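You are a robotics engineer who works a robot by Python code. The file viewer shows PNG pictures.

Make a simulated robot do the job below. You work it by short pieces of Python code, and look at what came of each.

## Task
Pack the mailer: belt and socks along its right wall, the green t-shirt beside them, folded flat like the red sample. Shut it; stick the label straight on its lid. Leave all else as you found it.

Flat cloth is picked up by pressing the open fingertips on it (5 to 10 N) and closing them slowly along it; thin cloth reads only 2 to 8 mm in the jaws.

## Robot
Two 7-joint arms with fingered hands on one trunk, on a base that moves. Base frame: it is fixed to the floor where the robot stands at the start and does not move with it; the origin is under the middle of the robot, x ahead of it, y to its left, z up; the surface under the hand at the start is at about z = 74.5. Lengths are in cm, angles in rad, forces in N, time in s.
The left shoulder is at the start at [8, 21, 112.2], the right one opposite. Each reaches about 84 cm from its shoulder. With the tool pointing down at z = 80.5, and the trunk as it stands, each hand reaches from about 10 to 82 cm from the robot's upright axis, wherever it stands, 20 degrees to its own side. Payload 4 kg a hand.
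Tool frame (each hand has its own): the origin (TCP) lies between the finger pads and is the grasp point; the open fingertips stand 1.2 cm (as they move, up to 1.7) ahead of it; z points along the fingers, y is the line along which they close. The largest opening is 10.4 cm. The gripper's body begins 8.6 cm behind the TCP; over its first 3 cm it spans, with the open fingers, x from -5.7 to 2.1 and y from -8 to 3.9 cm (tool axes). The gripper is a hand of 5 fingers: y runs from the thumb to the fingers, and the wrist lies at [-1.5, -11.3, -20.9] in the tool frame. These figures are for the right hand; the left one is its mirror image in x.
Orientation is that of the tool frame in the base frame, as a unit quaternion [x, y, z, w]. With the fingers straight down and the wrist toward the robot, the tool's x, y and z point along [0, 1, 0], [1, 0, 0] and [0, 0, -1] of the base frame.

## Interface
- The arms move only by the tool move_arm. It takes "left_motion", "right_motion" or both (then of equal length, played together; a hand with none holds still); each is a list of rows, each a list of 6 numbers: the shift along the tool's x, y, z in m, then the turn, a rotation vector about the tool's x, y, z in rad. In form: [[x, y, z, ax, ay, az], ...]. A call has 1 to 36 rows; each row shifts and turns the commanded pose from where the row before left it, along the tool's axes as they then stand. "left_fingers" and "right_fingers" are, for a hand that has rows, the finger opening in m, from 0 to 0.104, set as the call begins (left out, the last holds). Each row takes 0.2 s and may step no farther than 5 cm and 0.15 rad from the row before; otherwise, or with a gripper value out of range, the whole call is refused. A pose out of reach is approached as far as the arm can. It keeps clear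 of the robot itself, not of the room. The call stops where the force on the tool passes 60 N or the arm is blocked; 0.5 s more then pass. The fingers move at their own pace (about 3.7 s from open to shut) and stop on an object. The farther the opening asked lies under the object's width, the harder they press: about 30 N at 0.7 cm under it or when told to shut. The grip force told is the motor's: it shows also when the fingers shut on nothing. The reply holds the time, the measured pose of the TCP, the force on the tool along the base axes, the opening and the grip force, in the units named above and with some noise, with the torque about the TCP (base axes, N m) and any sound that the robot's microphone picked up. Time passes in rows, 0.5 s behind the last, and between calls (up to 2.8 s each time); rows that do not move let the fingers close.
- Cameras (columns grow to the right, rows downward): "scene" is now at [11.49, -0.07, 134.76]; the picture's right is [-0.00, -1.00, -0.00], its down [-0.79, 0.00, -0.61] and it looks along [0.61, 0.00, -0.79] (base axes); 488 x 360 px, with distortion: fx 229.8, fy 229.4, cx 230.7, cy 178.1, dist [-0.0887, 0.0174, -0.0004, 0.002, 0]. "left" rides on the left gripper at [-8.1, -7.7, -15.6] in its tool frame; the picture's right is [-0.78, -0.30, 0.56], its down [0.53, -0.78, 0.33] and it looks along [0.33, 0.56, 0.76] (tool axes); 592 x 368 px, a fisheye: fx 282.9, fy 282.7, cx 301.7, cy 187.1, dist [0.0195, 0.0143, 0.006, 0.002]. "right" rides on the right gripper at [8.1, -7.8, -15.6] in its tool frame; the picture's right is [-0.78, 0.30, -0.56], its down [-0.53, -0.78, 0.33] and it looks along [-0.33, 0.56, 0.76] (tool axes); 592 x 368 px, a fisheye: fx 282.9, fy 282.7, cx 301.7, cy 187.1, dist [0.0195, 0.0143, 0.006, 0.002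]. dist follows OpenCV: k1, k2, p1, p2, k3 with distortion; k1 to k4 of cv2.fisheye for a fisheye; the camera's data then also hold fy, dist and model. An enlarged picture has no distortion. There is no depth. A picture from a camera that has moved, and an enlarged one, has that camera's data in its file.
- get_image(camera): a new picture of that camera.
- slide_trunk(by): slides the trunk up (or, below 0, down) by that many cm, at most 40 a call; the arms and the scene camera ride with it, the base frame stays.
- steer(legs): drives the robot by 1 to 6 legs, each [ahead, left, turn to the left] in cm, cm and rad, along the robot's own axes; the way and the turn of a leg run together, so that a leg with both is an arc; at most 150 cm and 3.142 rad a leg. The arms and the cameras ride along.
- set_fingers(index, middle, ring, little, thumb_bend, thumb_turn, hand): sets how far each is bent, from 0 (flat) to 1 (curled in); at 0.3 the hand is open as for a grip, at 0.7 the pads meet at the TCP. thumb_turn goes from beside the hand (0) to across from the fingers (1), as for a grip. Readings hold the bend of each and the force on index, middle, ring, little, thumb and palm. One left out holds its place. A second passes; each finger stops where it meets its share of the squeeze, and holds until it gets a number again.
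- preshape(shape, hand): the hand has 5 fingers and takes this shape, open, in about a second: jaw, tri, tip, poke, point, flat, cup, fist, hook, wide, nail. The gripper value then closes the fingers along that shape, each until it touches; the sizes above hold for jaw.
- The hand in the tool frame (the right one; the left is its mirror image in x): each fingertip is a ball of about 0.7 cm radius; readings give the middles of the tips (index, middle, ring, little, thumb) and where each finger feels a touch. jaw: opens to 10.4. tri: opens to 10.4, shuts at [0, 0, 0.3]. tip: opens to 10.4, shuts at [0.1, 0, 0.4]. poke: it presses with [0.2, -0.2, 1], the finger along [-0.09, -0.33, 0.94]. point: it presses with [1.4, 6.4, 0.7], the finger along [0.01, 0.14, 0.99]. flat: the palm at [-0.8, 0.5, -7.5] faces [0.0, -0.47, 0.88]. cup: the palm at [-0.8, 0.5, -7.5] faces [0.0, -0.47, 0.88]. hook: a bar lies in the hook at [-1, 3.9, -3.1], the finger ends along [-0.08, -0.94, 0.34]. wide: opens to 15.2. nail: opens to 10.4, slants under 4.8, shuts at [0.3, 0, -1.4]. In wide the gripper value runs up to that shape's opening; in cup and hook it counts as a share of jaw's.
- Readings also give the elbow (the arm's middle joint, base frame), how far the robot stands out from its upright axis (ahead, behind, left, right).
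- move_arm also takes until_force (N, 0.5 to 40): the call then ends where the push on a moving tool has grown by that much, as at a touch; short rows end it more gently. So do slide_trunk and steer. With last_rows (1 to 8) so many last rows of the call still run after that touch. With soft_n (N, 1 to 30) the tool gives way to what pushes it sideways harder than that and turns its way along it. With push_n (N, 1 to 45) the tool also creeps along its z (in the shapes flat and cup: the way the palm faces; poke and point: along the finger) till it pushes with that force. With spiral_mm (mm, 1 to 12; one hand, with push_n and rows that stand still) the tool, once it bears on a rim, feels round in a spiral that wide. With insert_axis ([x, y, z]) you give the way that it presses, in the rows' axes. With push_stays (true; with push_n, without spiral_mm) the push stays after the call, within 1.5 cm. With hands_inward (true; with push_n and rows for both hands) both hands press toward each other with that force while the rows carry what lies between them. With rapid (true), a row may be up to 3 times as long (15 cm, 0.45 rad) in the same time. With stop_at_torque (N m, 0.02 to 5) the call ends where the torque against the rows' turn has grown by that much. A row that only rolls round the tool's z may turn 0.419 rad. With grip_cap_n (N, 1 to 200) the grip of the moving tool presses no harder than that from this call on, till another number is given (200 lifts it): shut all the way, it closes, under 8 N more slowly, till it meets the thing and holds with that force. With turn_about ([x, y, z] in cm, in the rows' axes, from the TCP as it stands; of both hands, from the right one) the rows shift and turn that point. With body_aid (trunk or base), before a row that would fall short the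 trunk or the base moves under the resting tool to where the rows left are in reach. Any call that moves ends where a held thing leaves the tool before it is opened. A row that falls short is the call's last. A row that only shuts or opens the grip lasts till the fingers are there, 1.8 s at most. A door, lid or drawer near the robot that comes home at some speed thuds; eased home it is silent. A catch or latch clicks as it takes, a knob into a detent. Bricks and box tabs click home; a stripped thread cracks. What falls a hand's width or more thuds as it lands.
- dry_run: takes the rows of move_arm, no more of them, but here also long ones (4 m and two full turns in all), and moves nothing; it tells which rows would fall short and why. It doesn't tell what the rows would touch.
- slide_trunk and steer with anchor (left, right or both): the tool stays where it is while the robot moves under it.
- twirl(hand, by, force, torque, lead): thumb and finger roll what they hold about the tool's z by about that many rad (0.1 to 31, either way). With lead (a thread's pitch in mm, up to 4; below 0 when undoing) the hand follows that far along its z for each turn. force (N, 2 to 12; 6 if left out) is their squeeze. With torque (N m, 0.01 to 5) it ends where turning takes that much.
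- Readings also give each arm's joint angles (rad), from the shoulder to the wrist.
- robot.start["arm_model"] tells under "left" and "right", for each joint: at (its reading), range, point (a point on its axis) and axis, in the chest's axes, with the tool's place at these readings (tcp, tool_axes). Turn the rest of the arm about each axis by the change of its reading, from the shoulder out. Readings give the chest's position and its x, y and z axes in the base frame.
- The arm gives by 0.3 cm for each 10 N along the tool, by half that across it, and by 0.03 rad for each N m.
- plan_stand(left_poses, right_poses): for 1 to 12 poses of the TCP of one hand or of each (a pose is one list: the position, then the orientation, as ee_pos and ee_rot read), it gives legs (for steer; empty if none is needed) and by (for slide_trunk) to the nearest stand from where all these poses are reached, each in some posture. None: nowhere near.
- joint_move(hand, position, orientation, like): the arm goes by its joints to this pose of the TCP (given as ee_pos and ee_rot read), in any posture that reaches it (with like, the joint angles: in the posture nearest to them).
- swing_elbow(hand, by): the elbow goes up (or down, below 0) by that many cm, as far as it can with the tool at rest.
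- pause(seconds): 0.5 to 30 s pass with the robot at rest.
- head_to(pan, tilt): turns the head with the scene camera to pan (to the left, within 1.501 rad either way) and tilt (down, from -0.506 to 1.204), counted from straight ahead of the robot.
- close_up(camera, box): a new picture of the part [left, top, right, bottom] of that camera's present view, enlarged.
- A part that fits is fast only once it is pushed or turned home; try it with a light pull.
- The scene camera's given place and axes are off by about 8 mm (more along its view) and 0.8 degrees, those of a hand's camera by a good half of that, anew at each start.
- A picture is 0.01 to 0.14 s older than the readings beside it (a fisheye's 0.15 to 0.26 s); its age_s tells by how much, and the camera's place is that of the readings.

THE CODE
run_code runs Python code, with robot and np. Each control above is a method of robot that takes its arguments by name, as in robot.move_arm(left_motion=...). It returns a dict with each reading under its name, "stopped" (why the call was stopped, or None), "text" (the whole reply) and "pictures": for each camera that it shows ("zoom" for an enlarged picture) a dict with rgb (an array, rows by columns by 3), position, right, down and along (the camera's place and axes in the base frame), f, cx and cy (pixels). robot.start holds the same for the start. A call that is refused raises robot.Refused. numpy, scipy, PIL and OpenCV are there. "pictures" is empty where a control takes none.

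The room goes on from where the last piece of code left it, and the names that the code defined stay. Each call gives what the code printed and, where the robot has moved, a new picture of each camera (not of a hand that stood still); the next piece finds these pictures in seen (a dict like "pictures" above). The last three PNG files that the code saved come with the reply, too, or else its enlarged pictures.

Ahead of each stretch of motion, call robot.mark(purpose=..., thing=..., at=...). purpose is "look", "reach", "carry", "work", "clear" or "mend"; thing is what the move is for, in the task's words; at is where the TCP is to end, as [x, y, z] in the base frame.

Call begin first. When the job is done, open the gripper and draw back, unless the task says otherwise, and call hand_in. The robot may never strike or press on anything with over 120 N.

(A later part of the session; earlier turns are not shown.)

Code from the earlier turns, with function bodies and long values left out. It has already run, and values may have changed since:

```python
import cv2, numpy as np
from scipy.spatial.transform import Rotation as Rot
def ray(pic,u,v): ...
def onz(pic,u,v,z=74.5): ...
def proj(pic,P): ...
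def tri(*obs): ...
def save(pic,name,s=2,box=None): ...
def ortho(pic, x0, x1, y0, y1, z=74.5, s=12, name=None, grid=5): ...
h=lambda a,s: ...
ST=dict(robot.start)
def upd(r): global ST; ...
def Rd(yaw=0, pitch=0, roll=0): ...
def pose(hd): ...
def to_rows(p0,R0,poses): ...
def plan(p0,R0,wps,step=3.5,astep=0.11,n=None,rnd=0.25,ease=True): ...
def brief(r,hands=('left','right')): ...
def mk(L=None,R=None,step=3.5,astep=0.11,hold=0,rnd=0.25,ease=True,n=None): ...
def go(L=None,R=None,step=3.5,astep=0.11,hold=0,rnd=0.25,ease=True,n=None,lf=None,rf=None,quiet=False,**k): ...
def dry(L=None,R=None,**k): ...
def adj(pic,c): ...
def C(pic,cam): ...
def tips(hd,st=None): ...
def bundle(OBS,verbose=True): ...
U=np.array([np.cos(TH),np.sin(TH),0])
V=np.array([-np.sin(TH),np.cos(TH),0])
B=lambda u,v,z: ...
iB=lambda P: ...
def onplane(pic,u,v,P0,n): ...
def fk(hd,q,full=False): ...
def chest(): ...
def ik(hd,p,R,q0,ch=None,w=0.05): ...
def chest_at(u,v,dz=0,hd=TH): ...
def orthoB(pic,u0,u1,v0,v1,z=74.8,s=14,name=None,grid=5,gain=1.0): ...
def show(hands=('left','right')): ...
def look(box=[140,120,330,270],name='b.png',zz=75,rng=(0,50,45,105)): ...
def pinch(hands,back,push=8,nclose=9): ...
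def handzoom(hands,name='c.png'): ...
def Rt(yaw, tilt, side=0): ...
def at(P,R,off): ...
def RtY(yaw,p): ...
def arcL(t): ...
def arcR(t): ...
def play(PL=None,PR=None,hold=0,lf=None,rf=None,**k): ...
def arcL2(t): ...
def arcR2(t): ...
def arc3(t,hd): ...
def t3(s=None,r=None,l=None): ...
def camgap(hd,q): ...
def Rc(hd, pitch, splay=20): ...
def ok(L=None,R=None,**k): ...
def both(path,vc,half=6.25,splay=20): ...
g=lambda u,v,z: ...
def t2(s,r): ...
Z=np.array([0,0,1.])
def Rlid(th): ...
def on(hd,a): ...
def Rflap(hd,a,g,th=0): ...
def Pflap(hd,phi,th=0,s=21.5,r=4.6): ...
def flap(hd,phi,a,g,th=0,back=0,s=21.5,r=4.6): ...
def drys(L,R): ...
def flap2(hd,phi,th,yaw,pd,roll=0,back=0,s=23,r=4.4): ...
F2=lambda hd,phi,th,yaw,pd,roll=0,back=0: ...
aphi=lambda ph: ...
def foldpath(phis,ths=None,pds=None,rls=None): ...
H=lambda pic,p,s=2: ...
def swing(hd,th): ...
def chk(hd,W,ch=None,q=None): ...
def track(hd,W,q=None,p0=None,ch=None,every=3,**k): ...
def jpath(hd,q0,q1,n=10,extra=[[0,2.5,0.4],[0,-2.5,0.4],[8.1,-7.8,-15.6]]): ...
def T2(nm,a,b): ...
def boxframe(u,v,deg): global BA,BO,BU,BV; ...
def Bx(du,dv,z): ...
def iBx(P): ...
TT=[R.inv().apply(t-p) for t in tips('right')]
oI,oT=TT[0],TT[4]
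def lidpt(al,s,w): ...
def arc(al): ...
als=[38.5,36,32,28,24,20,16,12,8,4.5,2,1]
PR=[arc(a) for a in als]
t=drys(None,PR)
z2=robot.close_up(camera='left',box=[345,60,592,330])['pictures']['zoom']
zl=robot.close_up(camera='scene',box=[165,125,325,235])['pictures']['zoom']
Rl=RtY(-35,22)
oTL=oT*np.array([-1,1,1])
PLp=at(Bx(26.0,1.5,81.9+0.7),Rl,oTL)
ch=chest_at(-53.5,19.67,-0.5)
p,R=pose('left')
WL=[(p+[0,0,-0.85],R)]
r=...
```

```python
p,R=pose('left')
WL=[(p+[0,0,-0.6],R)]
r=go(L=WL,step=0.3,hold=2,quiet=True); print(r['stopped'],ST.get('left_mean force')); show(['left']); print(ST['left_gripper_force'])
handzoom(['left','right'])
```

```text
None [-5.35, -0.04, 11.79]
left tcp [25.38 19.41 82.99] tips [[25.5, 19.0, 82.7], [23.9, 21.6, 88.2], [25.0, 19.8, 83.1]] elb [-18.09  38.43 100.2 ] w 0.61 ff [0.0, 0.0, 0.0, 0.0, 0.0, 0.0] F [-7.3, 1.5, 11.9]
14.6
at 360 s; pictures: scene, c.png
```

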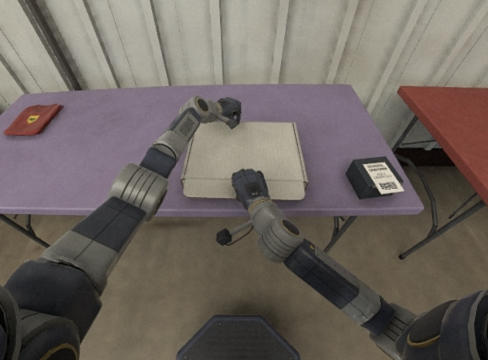

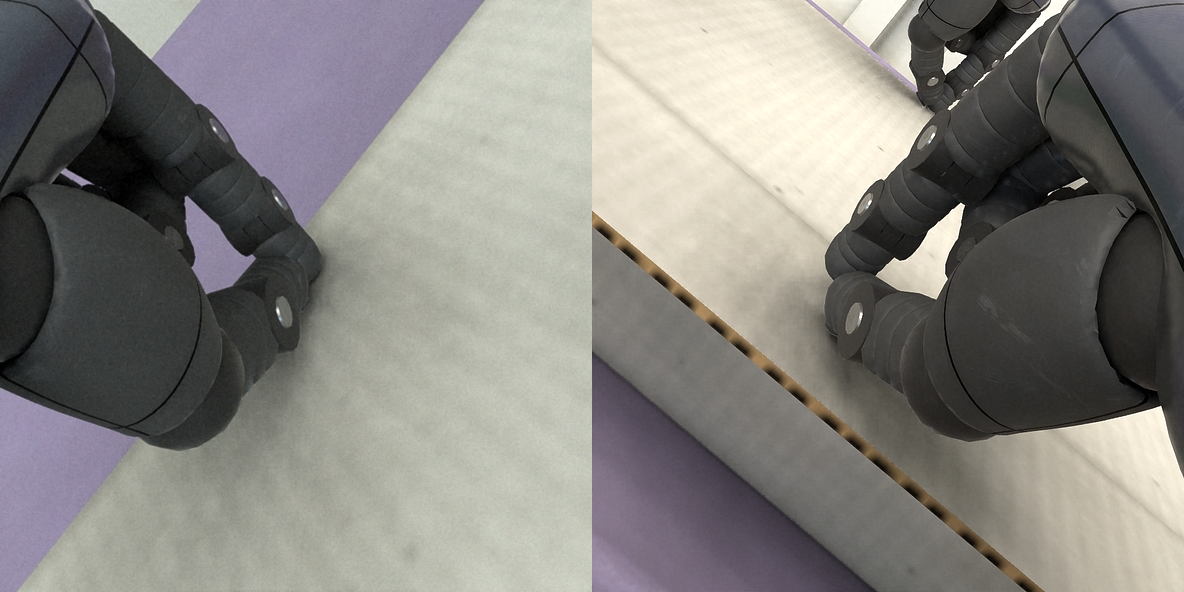

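```python
def crease_h(be):
    b=np.radians(be); hh=0.5
    for _ in range(60): hh=(0.15+(0.5+hh*hh/55.6)*np.sin(b))/np.cos(b)
    return hh
def tuckpose(hh,be,r,R,over=0.3,dv=0.4):
    b=np.radians(be); c=np.array([28.3-np.sqrt(27.8**2-hh**2),81.75+hh]); d=np.array([-np.cos(b),-np.sin(b)]); n=np.array([-np.sin(b),np.cos(b)])
    offs=[np.array([R.apply(o)@BU,R.apply(o)[2]]) for o in(oI,oT)]
    nd=min(o@n for o in offs); w=np.clip((be-15)/40,0,1); rd=(w*offs[0]+(1-w)*offs[1])@d
    t=c+(r-rd)*d+(0.85-over-nd)*n
    return (Bx(t[0],dv,t[1]),R)
bes=[2,8,16,24,32,40,48,56,63,68,71]
PR=[tuckpose(crease_h(b),b,4.3,RtY(18-3*b/71,38+16*b/71),over=min(0.4,0.1+b/40)) for b in bes]
print([iBx(p).tolist() for p,_ in PR], iBx(pose('right')[0]))
robot.mark(purpose='work',thing="the mailer's tuck flap",at=PR[-1][0].tolist())
t=drys(None,PR); print(t[:200])
if t.startswith('every row'):
    r=play(None,PR,until_force=22); show()
zl=robot.close_up(camera='scene',box=[165,105,325,225])['pictures']['zoom']; save(zl,'b.png',2.5); zlc=C(zl,'scene')
zr=robot.close_up(camera='right',box=[60,60,360,360])['pictures']['zoom']; save(zr,'a.png',2); zrc=C(zr,'right')
```

```text
[[-3.29, 0.4, 83.15], [-3.32, 0.4, 82.62], [-3.28, 0.4, 82.01], [-3.33, 0.4, 81.45], [-3.28, 0.4, 80.88], [-3.12, 0.4, 80.32], [-2.92, 0.4, 79.89], [-2.6, 0.4, 79.58], [-2.17, 0.4, 79.59], [-1.82, 0.4, 79.79], [-1.59, 0.4, 80.06]] [-3.48  0.18 83.97]
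every row is in reach
right fingertips at the last pose, as now bent (base frame): [[52.0, 6.1, 80.2], [46.9, 4.7, 82.8], [46.2, 3.1, 82.9], [45.8, 1.8, 83.3], [51.2, 5.7, 79.4]]
stopped stopped in row 6 (left hand): the held thing left the tool; the commanded pose is now the measured one []
left tcp [25.59 19.44 83.19] tips [[26.0, 19.0, 82.9], [24.3, 21.5, 87.7], [25.7, 19.8, 83.0]] elb [-17.99  38.45 100.3 ] w 0.0 ff [0.1, 0.0, 0.0, 0.0, 0.0, 0.0] F [-4.4, -2.8, 5.2]
right tcp [-4.61 20.29 81.88] tips [[-4.4, 20.7, 81.7], [-8.4, 18.3, 85.2], [-4.3, 19.6, 82.1]] elb [-44.   -11.86  83.6 ] w 0.0 ff [0.0, 0.0, 0.0, 0.0, 0.0, 0.1] F [1.0, 1.8, 7.3]
at 362 s; pictures: scene, right, left, b.png, a.png
```

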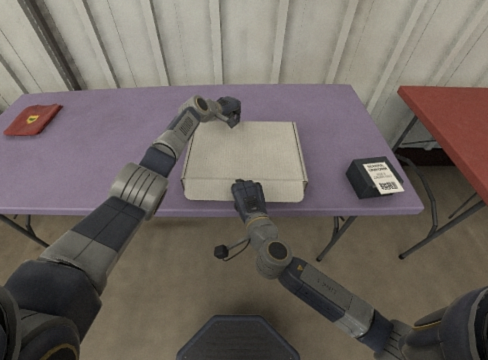

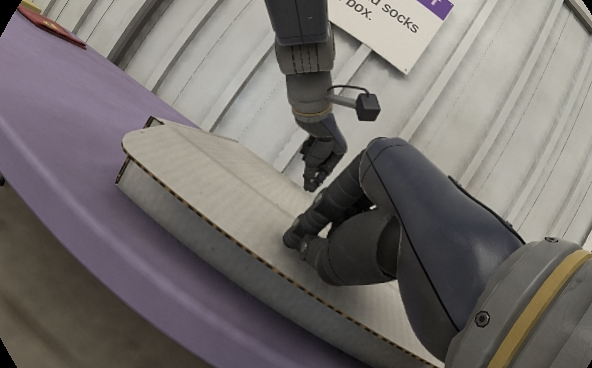

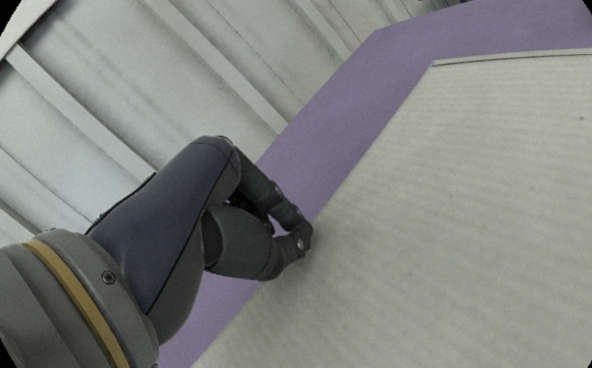

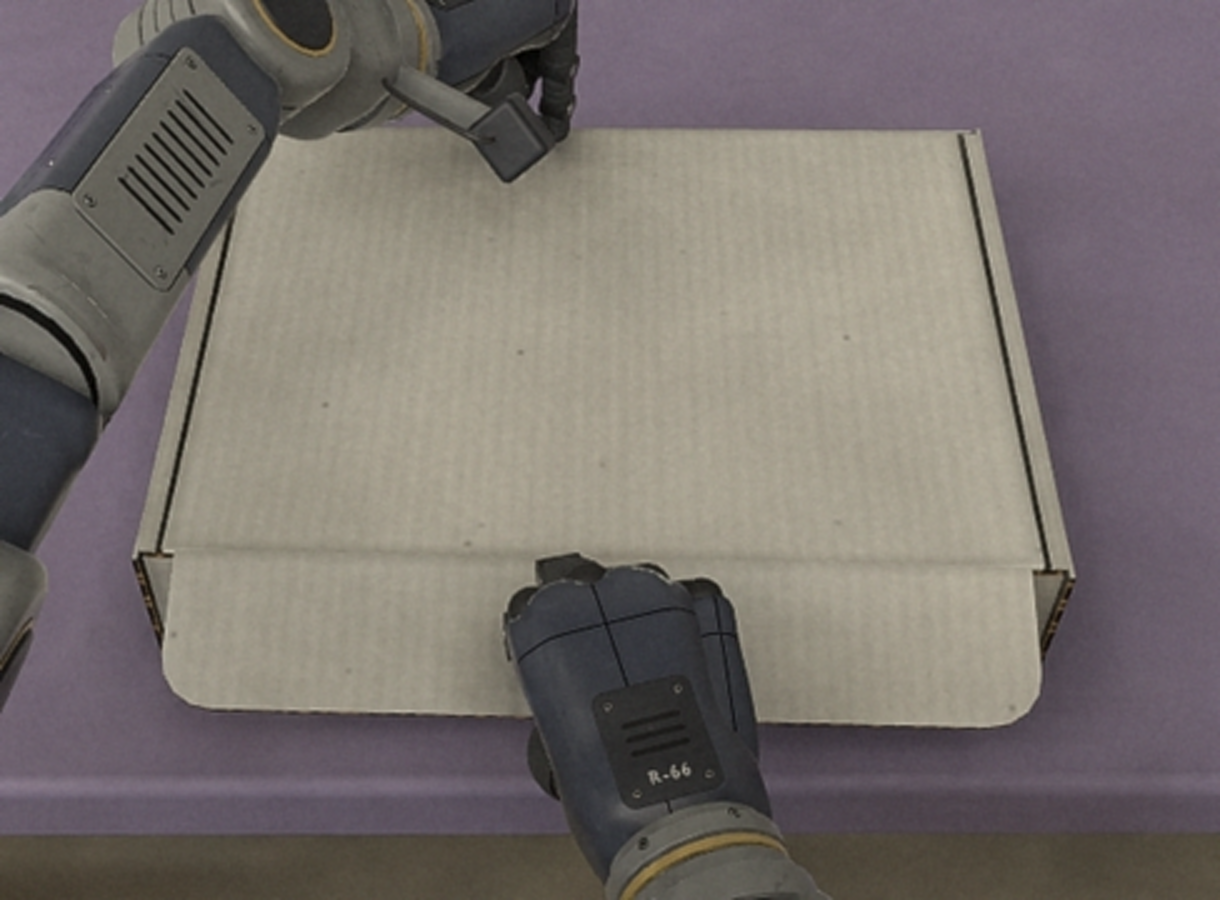

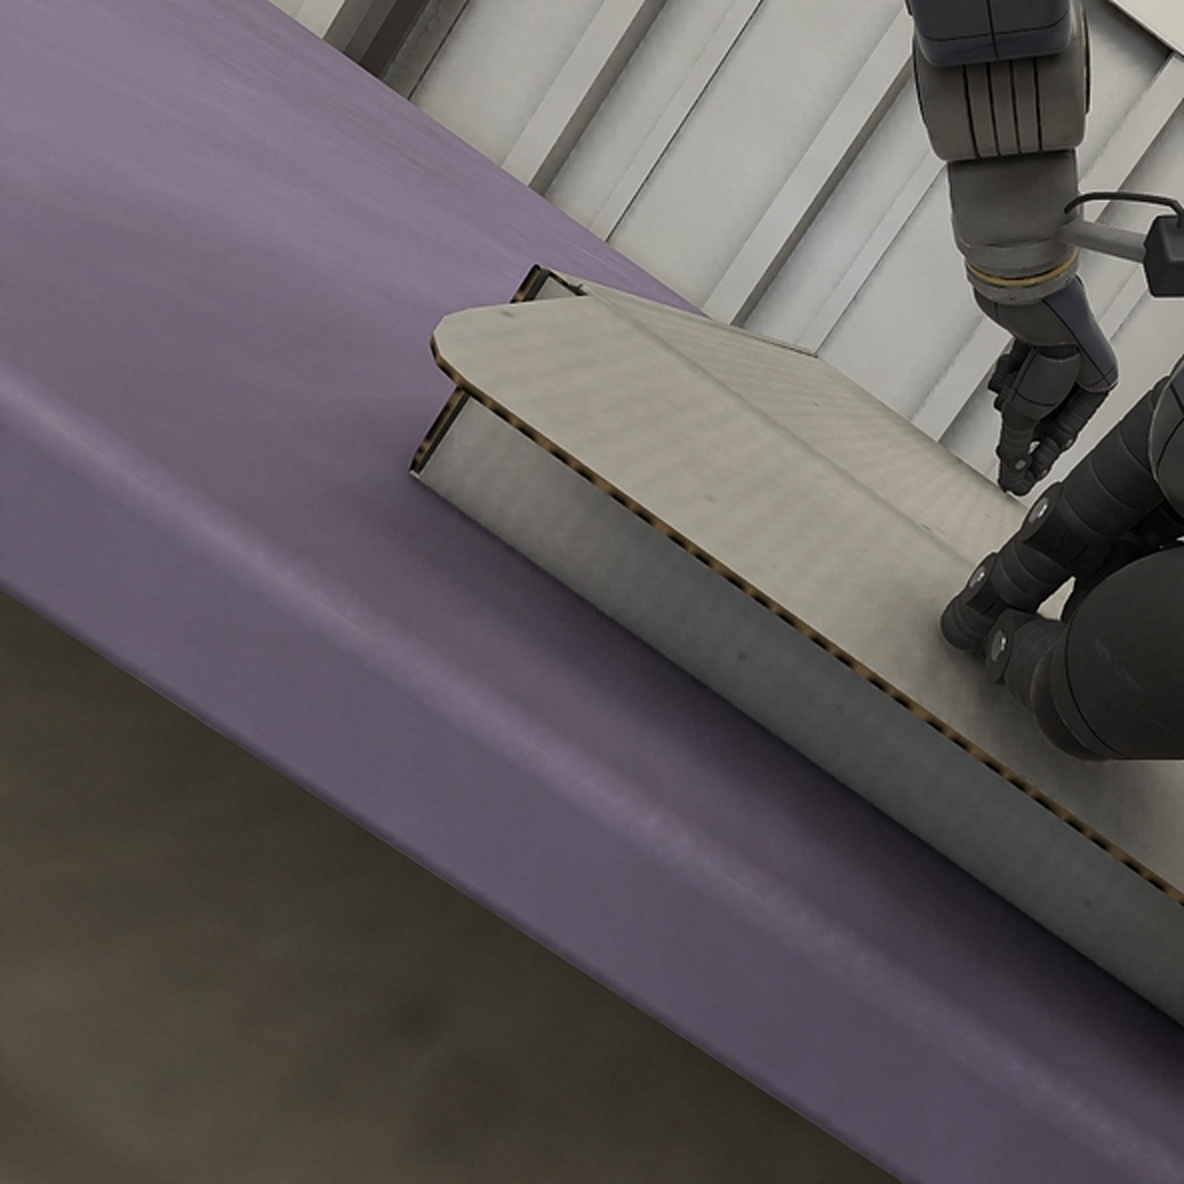

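```python
print(ST['left_bend'],ST['right_bend'],ST['left_gripper_force'],ST['right_gripper_force'])
b=ST['left_bend']
r=upd(robot.set_fingers(index=b[0],thumb_bend=b[4],hand='left')); print(r['stopped'],ST['left_bend']); 
p,R=pose('left')
r=go(L=[(p+[0,0,-0.75],R)],step=0.3,hold=2,quiet=True); print(r['stopped'],ST.get('left_mean force')); show()
```

```text
[0.67, 0.95, 0.97, 0.98, 0.73, 1.0] [0.7, 0.97, 0.99, 1.0, 0.72, 1.0] 15.5 4.6
None [0.57, 0.97, 0.99, 1.0, 0.71, 1.0]
None [-4.72, -1.18, 9.67]
left tcp [25.6  19.39 82.7 ] tips [[26.2, 18.2, 82.8], [24.1, 21.5, 87.3], [25.6, 19.3, 83.1]] elb [-18.04  38.23 100.3 ] w 0.0 ff [2.8, 0.0, 0.0, 0.0, 5.1, 0.0] F [-2.4, -2.5, 8.9]
right tcp [-4.67 20.3  81.91] tips [[-4.5, 20.7, 81.7], [-8.5, 18.3, 85.2], [-4.3, 19.7, 82.3]] elb [-44.   -11.86  83.7 ] w 0.0 ff [0.0, 0.1, 0.0, 0.0, 0.0, 0.0] F [0.9, 1.3, 7.2]
at 365 s; pictures: scene, left
```

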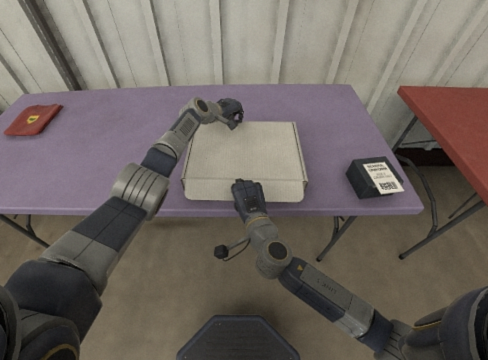

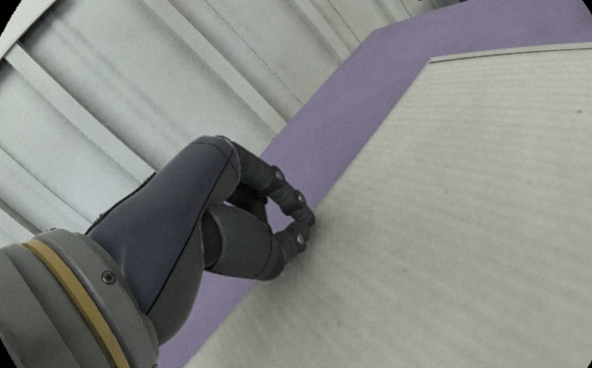

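```python
bes=[20,28,36,44,52,59,65,69]
PR=[tuckpose(crease_h(b),b,4.5,RtY(18-3*b/71,40+16*b/71),over=0.9) for b in bes]
print([iBx(p).tolist() for p,_ in PR], iBx(pose('right')[0]))
t=drys(None,PR); print(t[:200])
if t.startswith('every row'):
    r=play(None,PR,until_force=18); show()
zl=robot.close_up(camera='scene',box=[165,105,325,225])['pictures']['zoom']; save(zl,'b.png',2.5); zlc=C(zl,'scene')
zr=robot.close_up(camera='right',box=[60,60,360,360])['pictures']['zoom']; save(zr,'a.png',2); zrc=C(zr,'right')
```

```text
[[-3.36, 0.4, 81.21], [-3.28, 0.4, 80.64], [-3.11, 0.4, 80.09], [-2.83, 0.4, 79.59], [-2.51, 0.4, 79.23], [-2.1, 0.4, 79.11], [-1.67, 0.4, 79.24], [-1.36, 0.4, 79.48]] [-3.52  0.67 81.91]
every row is in reach
right fingertips at the last pose, as now bent (base frame): [[51.9, 6.0, 78.8], [47.1, 4.6, 81.7], [46.5, 2.9, 81.9], [46.0, 1.8, 82.1], [51.7, 5.0, 79.3]]
stopped stopped in row 1 (left hand): the held thing left the tool; the commanded pose is now the measured one []
left tcp [25.89 19.39 83.29] tips [[26.5, 18.2, 83.4], [24.3, 21.6, 87.9], [25.6, 19.2, 83.0]] elb [-18.04  38.23 100.4 ] w 0.0 ff [0.0, 0.0, 0.1, 0.0, 7.3, 0.0] F [-0.9, -2.7, 9.3]
right tcp [-4.76 20.19 81.93] tips [[-4.6, 20.7, 81.8], [-8.2, 18.2, 85.4], [-4.4, 19.7, 82.2]] elb [-43.74 -12.11  83.8 ] w 0.0 ff [0.1, 0.0, 0.0, 0.0, 0.0, 0.0] F [1.7, 1.5, 3.4]
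at 366 s; pictures: scene, left, b.png, a.png
```

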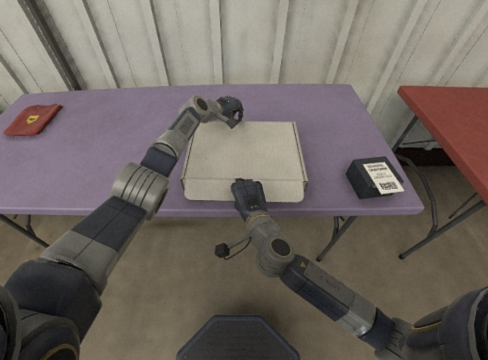

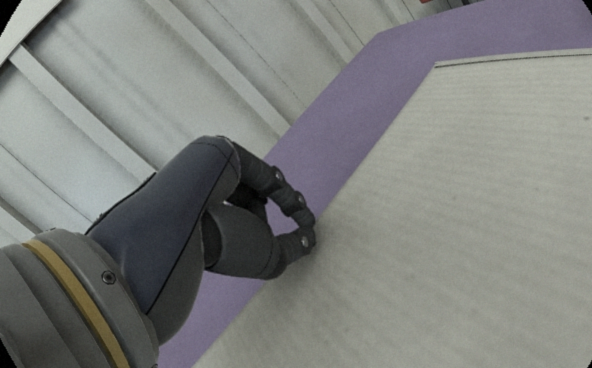

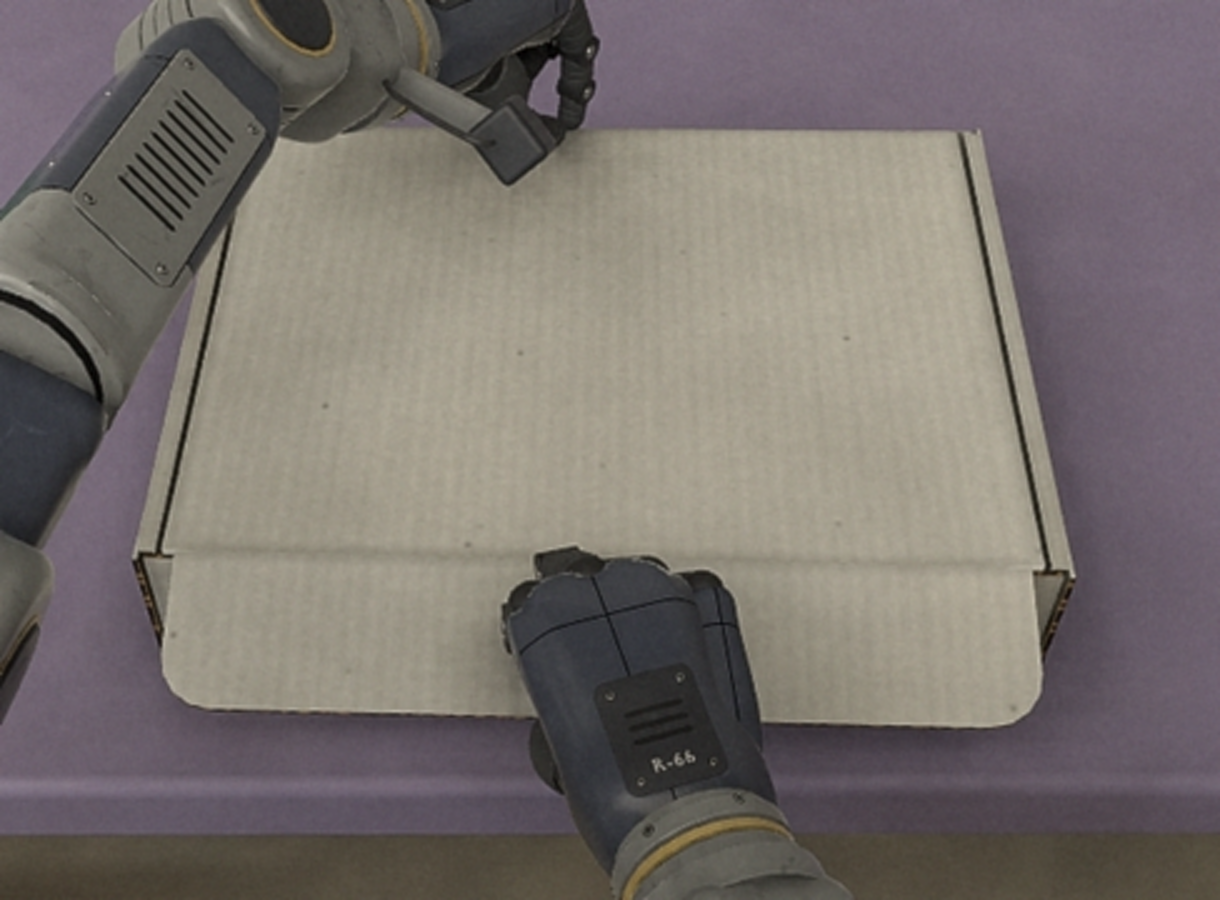

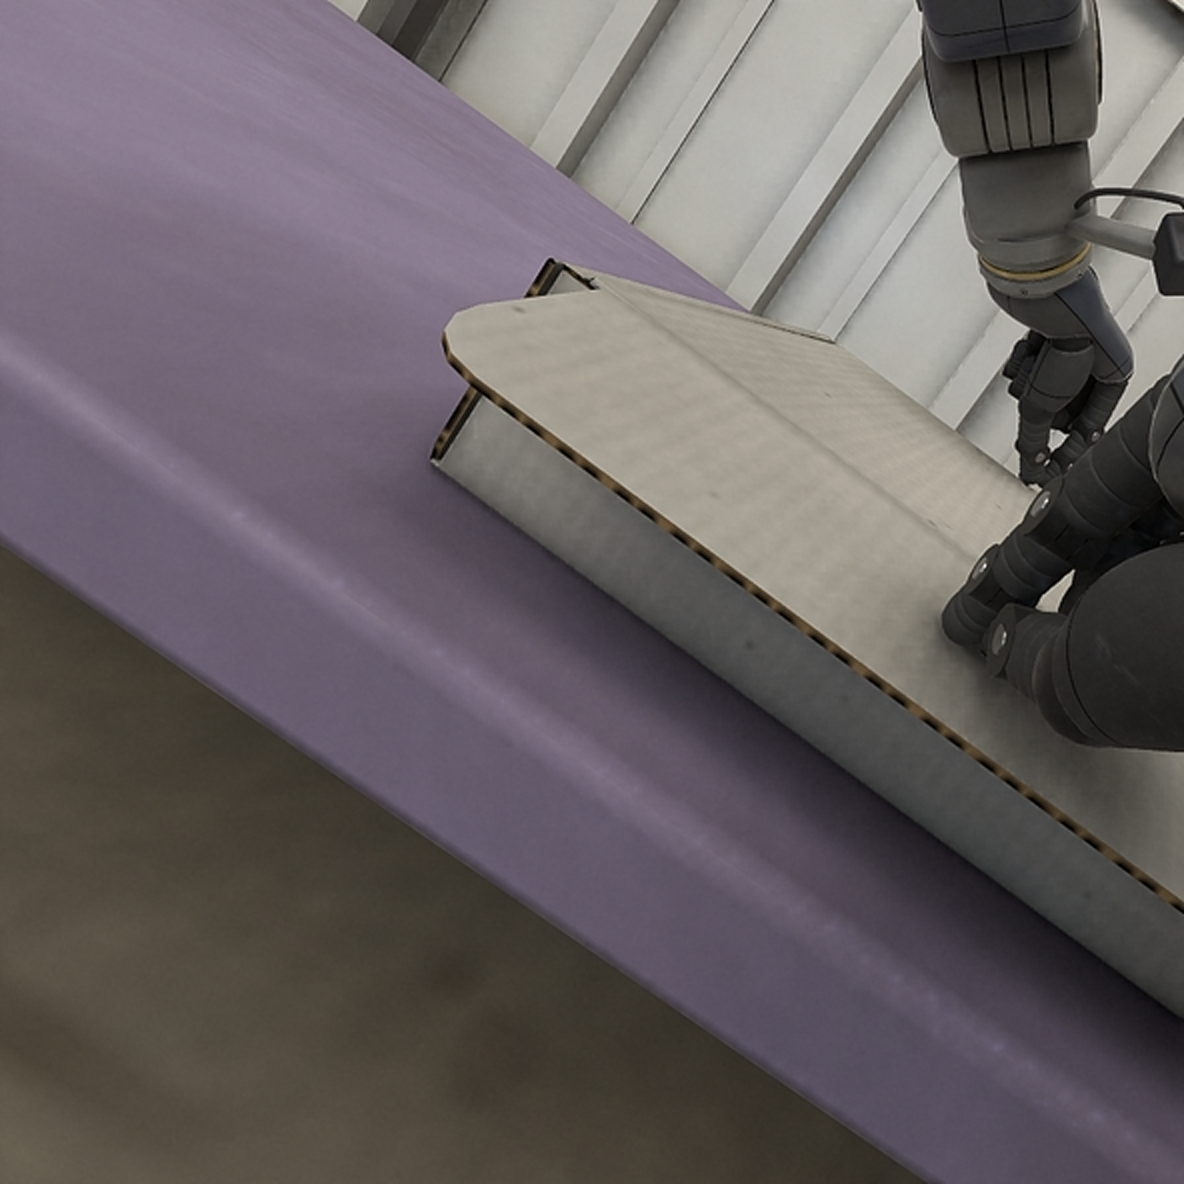

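```python
r=upd(robot.set_fingers(index=0.35,hand='left')); print(r['stopped'],ST['left_bend']); show(['left'])
p,R=pose('left')
r=go(L=[(p+[0,0,-0.45],R)],step=0.3,hold=2,quiet=True); print(r['stopped'],ST.get('left_mean force')); show(['left'])
t=drys(None,PR); print(t[:30])
if t.startswith('every row'):
    r=play(None,PR,until_force=18); show()
zl=robot.close_up(camera='scene',box=[165,105,325,225])['pictures']['zoom']; save(zl,'b.png',2.5); zlc=C(zl,'scene')
zr=robot.close_up(camera='right',box=[60,60,360,360])['pictures']['zoom']; save(zr,'a.png',2); zrc=C(zr,'right')
```

```text
None [0.42, 0.97, 0.99, 1.0, 0.76, 1.0]
left tcp [25.7  19.44 83.06] tips [[28.6, 16.6, 84.1], [24.1, 21.6, 87.7], [25.6, 19.3, 83.1]] elb [-18.04  38.23 100.4 ] w 2.67 ff [0.1, 0.1, 0.1, 0.0, 5.4, 0.0] F [-4.7, -0.1, 7.7]
None [-4.68, -1.4, 7.39]
left tcp [25.81 19.35 82.7 ] tips [[29.5, 16.0, 84.5], [24.2, 21.5, 87.3], [26.1, 19.3, 83.0]] elb [-18.    38.04 100.4 ] w 3.51 ff [0.1, 0.0, 0.0, 0.0, 5.3, 0.0] F [-3.2, -1.4, 7.3]
every row is in reach
right fi
stopped stopped in row 6 (right hand): the force on the tool changed by as much as was asked; the commanded pose now lies on the row's line, as far along as the tool got []
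left tcp [25.95 19.35 82.92] tips [[29.7, 16.0, 84.7], [24.4, 21.5, 87.5], [25.7, 19.2, 83.0]] elb [-18.    38.04 100.4 ] w 3.94 ff [0.0, 0.1, 0.1, 0.0, 2.6, 0.0] F [-2.6, -2.0, 4.1]
right tcp [-4.42 20.28 80.83] tips [[-4.2, 20.7, 80.7], [-8.2, 18.2, 84.1], [-4.0, 19.7, 81.2]] elb [-44.15 -12.09  83.7 ] w 0.0 ff [0.0, 0.0, 0.0, 0.0, 18.9, 0.0] F [-1.8, -1.3, 4.8]
at 371 s; pictures: scene, right, left, b.png, a.png
```

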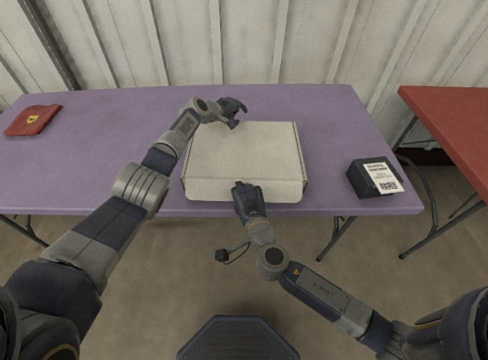

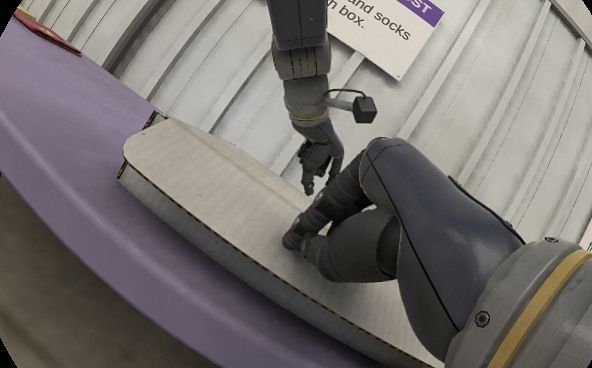

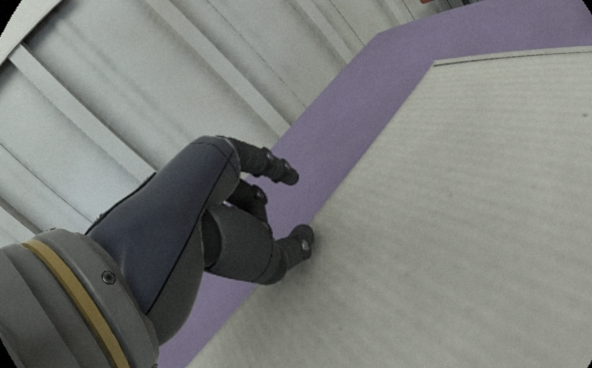

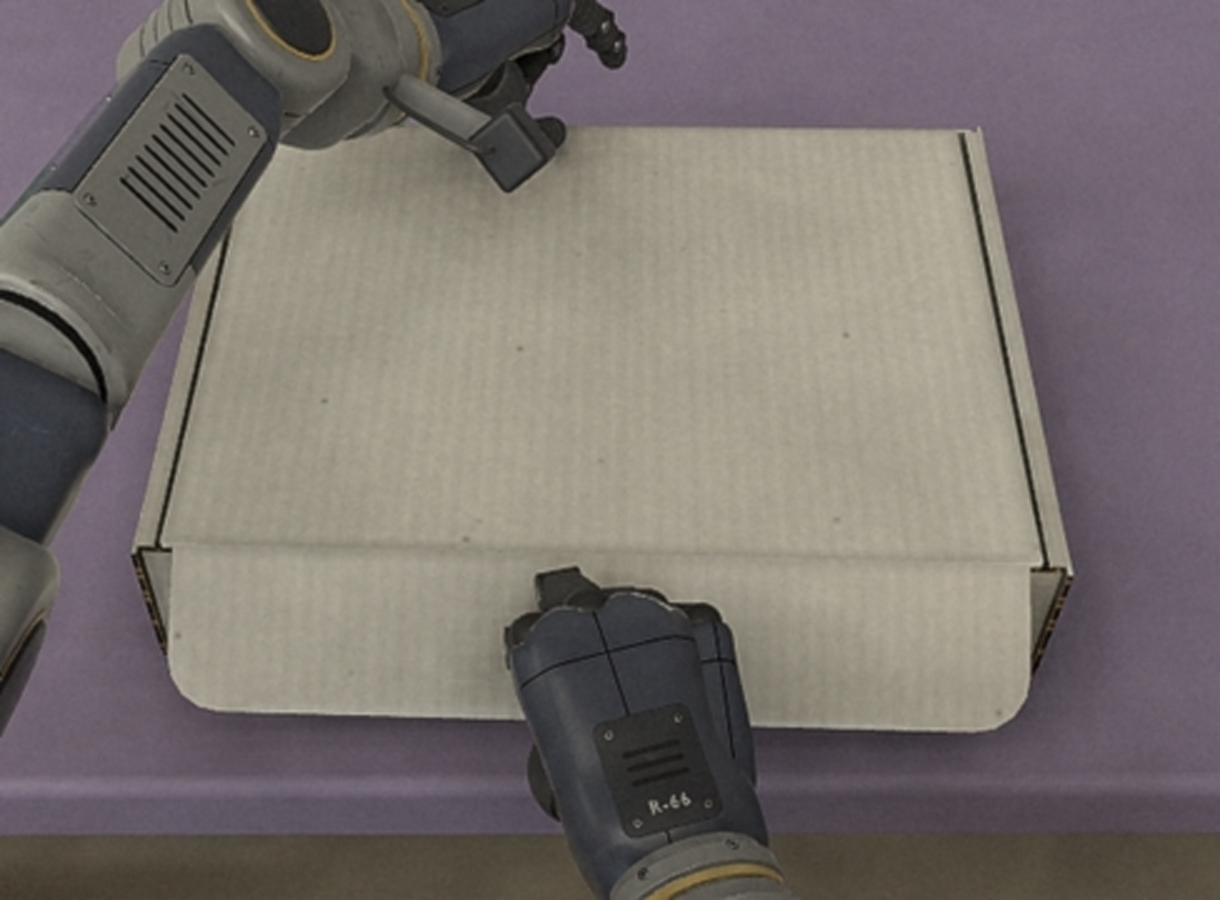

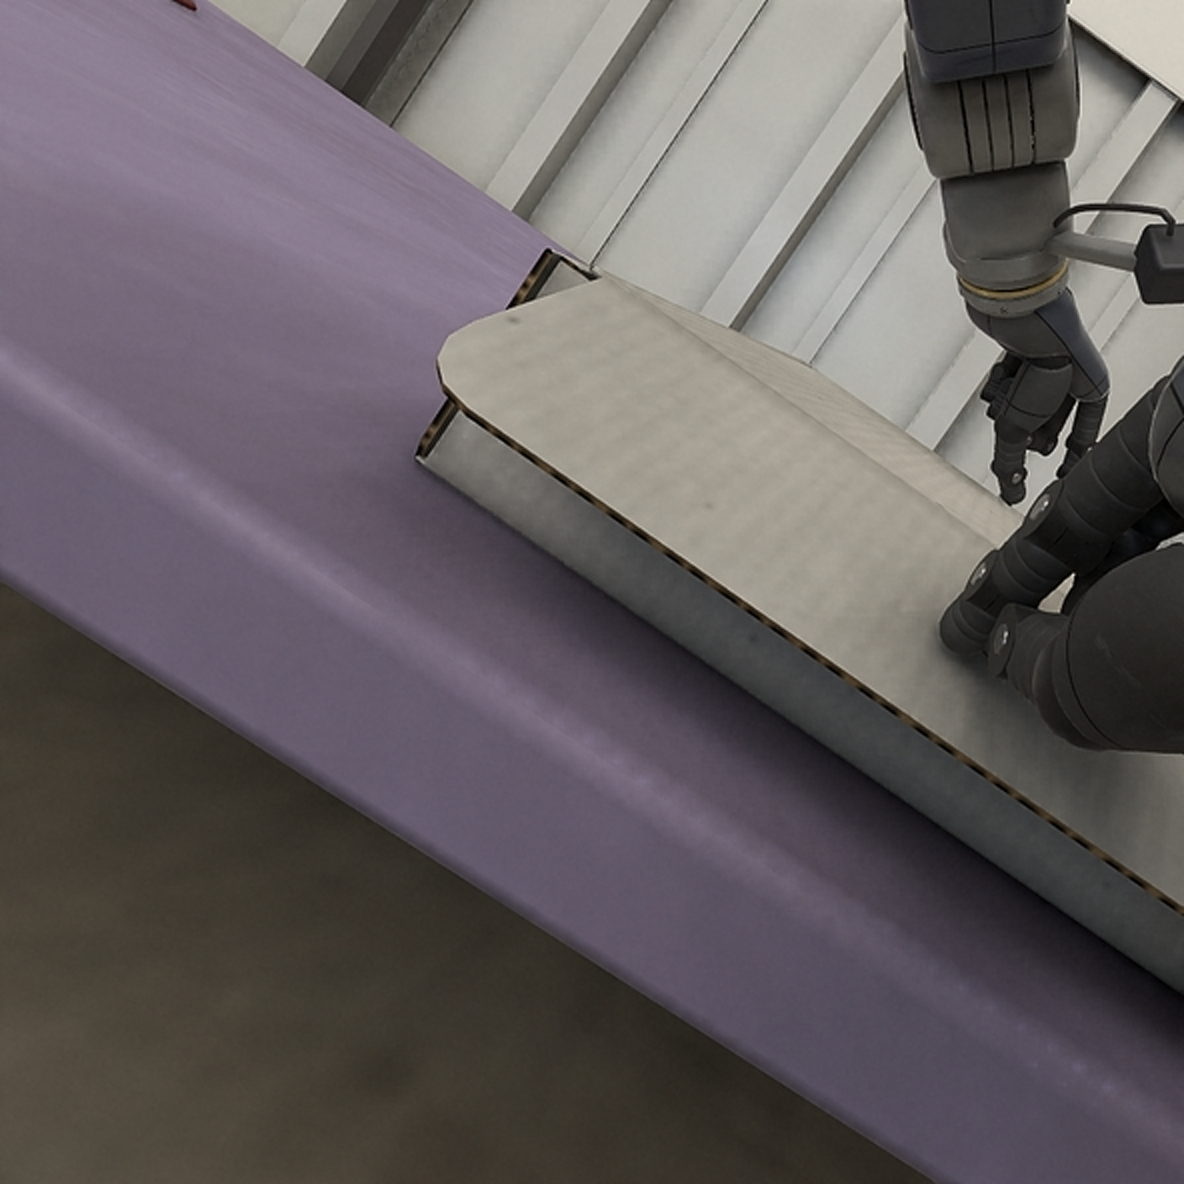

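```python
print(ST['right_wrist_torque'],ST['right_bend'],ST['right_gripper_force'],ST.get('right_touch'))
def line_fit(obs):
    # a line along BV seen in several pictures -> (du,z)
    A=[];b=[]
    for pic,u,v in obs:
        o,r=ray(pic,u,v); o2=np.array([(o-BO)@BU,o[2]]); r2=np.array([r@BU,r[2]]); n=np.array([-r2[1],r2[0]])/np.linalg.norm(r2); A.append(n); b.append(n@o2)
    x,res,_,_=np.linalg.lstsq(np.array(A),np.array(b),rcond=None); return x.round(2),(np.array(A)@x-b).round(2)
print('edge',line_fit([H(zlc,(300,714),2.5),H(zlc,(900,729),2.5),H(zrc,(600,507)),H(zrc,(900,712))]))
print('crease',line_fit([H(zlc,(300,546),2.5),H(zlc,(900,560),2.5),H(zrc,(700,345)),H(zrc,(900,488))]))
print('wall bottom',line_fit([H(zrc,(600,590)),H(zrc,(900,800))]+[]), iBx(onz(*H(zrc,(600,590)),74.5)),iBx(onz(*H(zrc,(900,797)),74.5)))
for nm,px in(('FL',(134,549)),('FR',(1073,571)),('BR',(980,130))): print(nm,iBx(onz(*H(zlc,px,2.5),81.75)))
print([iBx(t) for t in tips('right')])
```

```text
[-0.01, -0.51, 0.45] [0.71, 0.97, 0.99, 1.0, 0.7, 1.0] 15.2 [None, None, None, None, [-0.23, 0.21, 0.07]]
edge (array([-5.27, 78.65]), array([ 0.08, -0.08,  0.04, -0.04]))
crease (array([ 0.58, 82.06]), array([ 0.05, -0.05, -0.03,  0.03]))
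wall bottom (array([-21.89,  84.9 ]), array([0., 0.])) [ 0.22 10.05 74.5 ] [ 0.29 -0.72 74.5 ]
FL [ 0.37 16.96 81.75]
FR [  0.58 -21.    81.75]
BR [ 28.64 -20.86  81.75]
[array([-3.05,  1.09, 80.66]), array([-6.97, -1.54, 84.07]), array([-7.4 , -3.39, 84.29]), array([-7.38, -4.56, 84.53]), array([-2.86,  0.08, 81.17])]
at 371 s; pictures: none, as the robot has not moved
```

```python
show()
boxframe(-0.72,19.5,-1.9)
pR,RR_=pose('right'); pL,RL_=pose('left')
b=np.radians(30); dR=BU*(-np.cos(b))+Z*(-np.sin(b)); nR=BU*(-np.sin(b))+Z*np.cos(b)
Rh=RtY(-22,20)
WR=[(pR+0.7*nR+0.3*dR,RR_),(pR+0.8*nR+1.4*dR,RR_)]
WL=[(pL+[0,0,1.5],RL_),(pL+2.0*Z+1.5*BV+1.0*BU,Rh)]
robot.mark(purpose='reach',thing='the mailer, to steady it',at=Bx(27.5,2,80).tolist())
if ok(L=WL,R=WR,step=0.8,astep=0.08):
    r=go(L=WL,R=WR,step=0.8,astep=0.08,quiet=True,grip_cap_n=30); print(r['stopped'])
    r=upd(robot.set_fingers(index=0.6,middle=0.63,thumb_bend=0.15,thumb_turn=0.1,hand='left')); print(r['stopped'],ST['left_bend']); show()
    p,R=pose('left'); print([R.inv().apply(t-p).round(2).tolist() for t in tips('left')],[iBx(t).tolist() for t in tips('left')])
```

```text
left tcp [25.95 19.35 82.92] tips [[29.7, 16.0, 84.7], [24.4, 21.5, 87.5], [25.7, 19.2, 83.0]] elb [-18.    38.04 100.4 ] w 3.94 ff [0.0, 0.1, 0.1, 0.0, 2.6, 0.0] F [-2.6, -2.0, 4.1]
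right tcp [-4.42 20.28 80.83] tips [[-4.2, 20.7, 80.7], [-8.2, 18.2, 84.1], [-4.0, 19.7, 81.2]] elb [-44.15 -12.09  83.7 ] w 0.0 ff [0.0, 0.0, 0.0, 0.0, 18.9, 0.0] F [-1.8, -1.3, 4.8]
None
None [0.61, 0.79, 0.99, 1.0, 0.13, 0.73]
left tcp [26.99 20.91 84.79] tips [[28.6, 19.7, 85.1], [26.9, 22.0, 86.9], [18.8, 20.3, 83.2]] elb [-17.6   38.53 101.3 ] w 8.55 ff [0.0, 0.0, 0.0, 0.0, 0.0, 0.1] F [-3.7, -1.4, 3.1]
right tcp [-5.96 20.34 80.55] tips [[-6.6, 20.6, 79.9], [-9.7, 18.3, 83.7], [-5.6, 19.6, 81.0]] elb [-43.88 -13.37  84.3 ] w 0.0 ff [0.0, 0.0, 0.1, 0.0, 0.1, 0.0] F [0.1, 0.8, -0.6]
[[-0.58, 1.92, 0.37], [0.95, 0.26, -2.17], [2.52, -0.74, -6.04], [3.61, -0.77, -6.61], [-3.66, -7.49, -1.04]] [[29.27, 1.12, 85.09], [27.51, 3.38, 86.92], [25.93, 5.61, 90.24], [26.09, 6.71, 90.77], [19.45, 1.41, 83.23]]
at 374 s; pictures: scene, right, left
```

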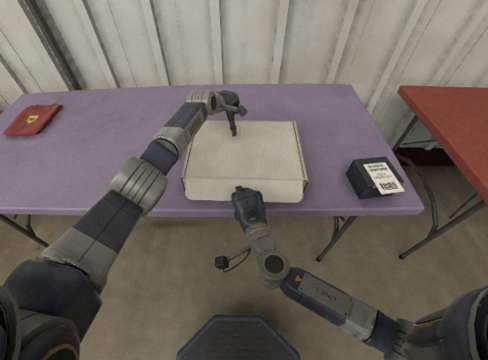

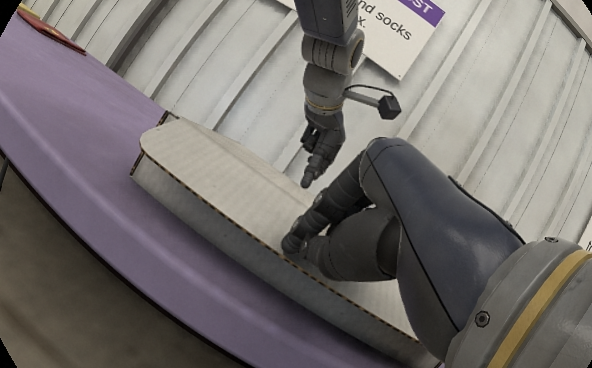

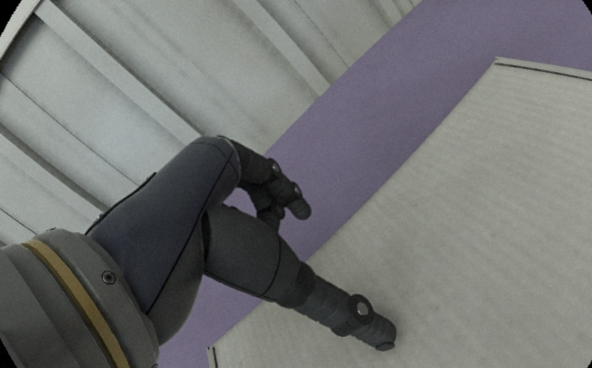

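```python
r=upd(robot.preshape(shape='poke',hand='right')); print(r['stopped'],ST['right_bend'],ST['left_bend']); show()
for hd in('left','right'):
    p,R=pose(hd); print(hd,[R.inv().apply(t-p).round(2).tolist() for t in tips(hd)],[iBx(t).tolist() for t in tips(hd)])
zl=robot.close_up(camera='scene',box=[165,105,325,225])['pictures']['zoom']; save(zl,'b.png',2.5); zlc=C(zl,'scene')
zr=robot.close_up(camera='right',box=[60,60,360,360])['pictures']['zoom']; save(zr,'a.png',2); zrc=C(zr,'right')
```

```text
None [0.64, 0.92, 0.94, 0.92, 1.0, 0.94] [0.6, 0.63, 0.99, 1.0, 0.2, 0.19]
left tcp [27.   20.92 84.8 ] tips [[28.6, 19.6, 85.1], [28.9, 21.4, 85.0], [16.9, 14.1, 89.0]] elb [-17.62  38.63 101.3 ] w 12.09 ff [0.0, 0.0, 0.0, 0.1, 0.0, 0.1] F [-4.4, -1.8, 2.2]
right tcp [-5.94 20.33 80.6 ] tips [[-5.1, 20.6, 81.0], [-9.2, 18.4, 83.1], [-9.0, 20.6, 83.1]] elb [-43.88 -13.37  84.3 ] w 0.0 ff [3.1, 0.1, 0.1, 0.0, 0.1, 0.0] F [2.2, 0.8, 0.2]
left [[-0.65, 1.97, 0.36], [1.1, 1.57, 0.31], [2.52, -0.74, -6.04], [3.61, -0.77, -6.61], [-10.07, -5.01, -6.31]] [[29.3, 1.06, 85.12], [29.52, 2.84, 85.04], [25.94, 5.62, 90.25], [26.1, 6.72, 90.78], [17.8, -4.82, 89.02]]
right [[0.04, 0.92, 0.43], [-0.88, -0.39, -4.42], [-2.51, -0.74, -5.27], [-3.89, -0.87, -5.52], [1.11, 0.09, -3.77]] [[-4.38, 0.98, 81.03], [-8.42, -1.35, 83.11], [-8.74, -3.17, 83.38], [-8.56, -4.57, 83.43], [-8.29, 0.8, 83.08]]
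at 377 s; pictures: scene, left, b.png, a.png
```

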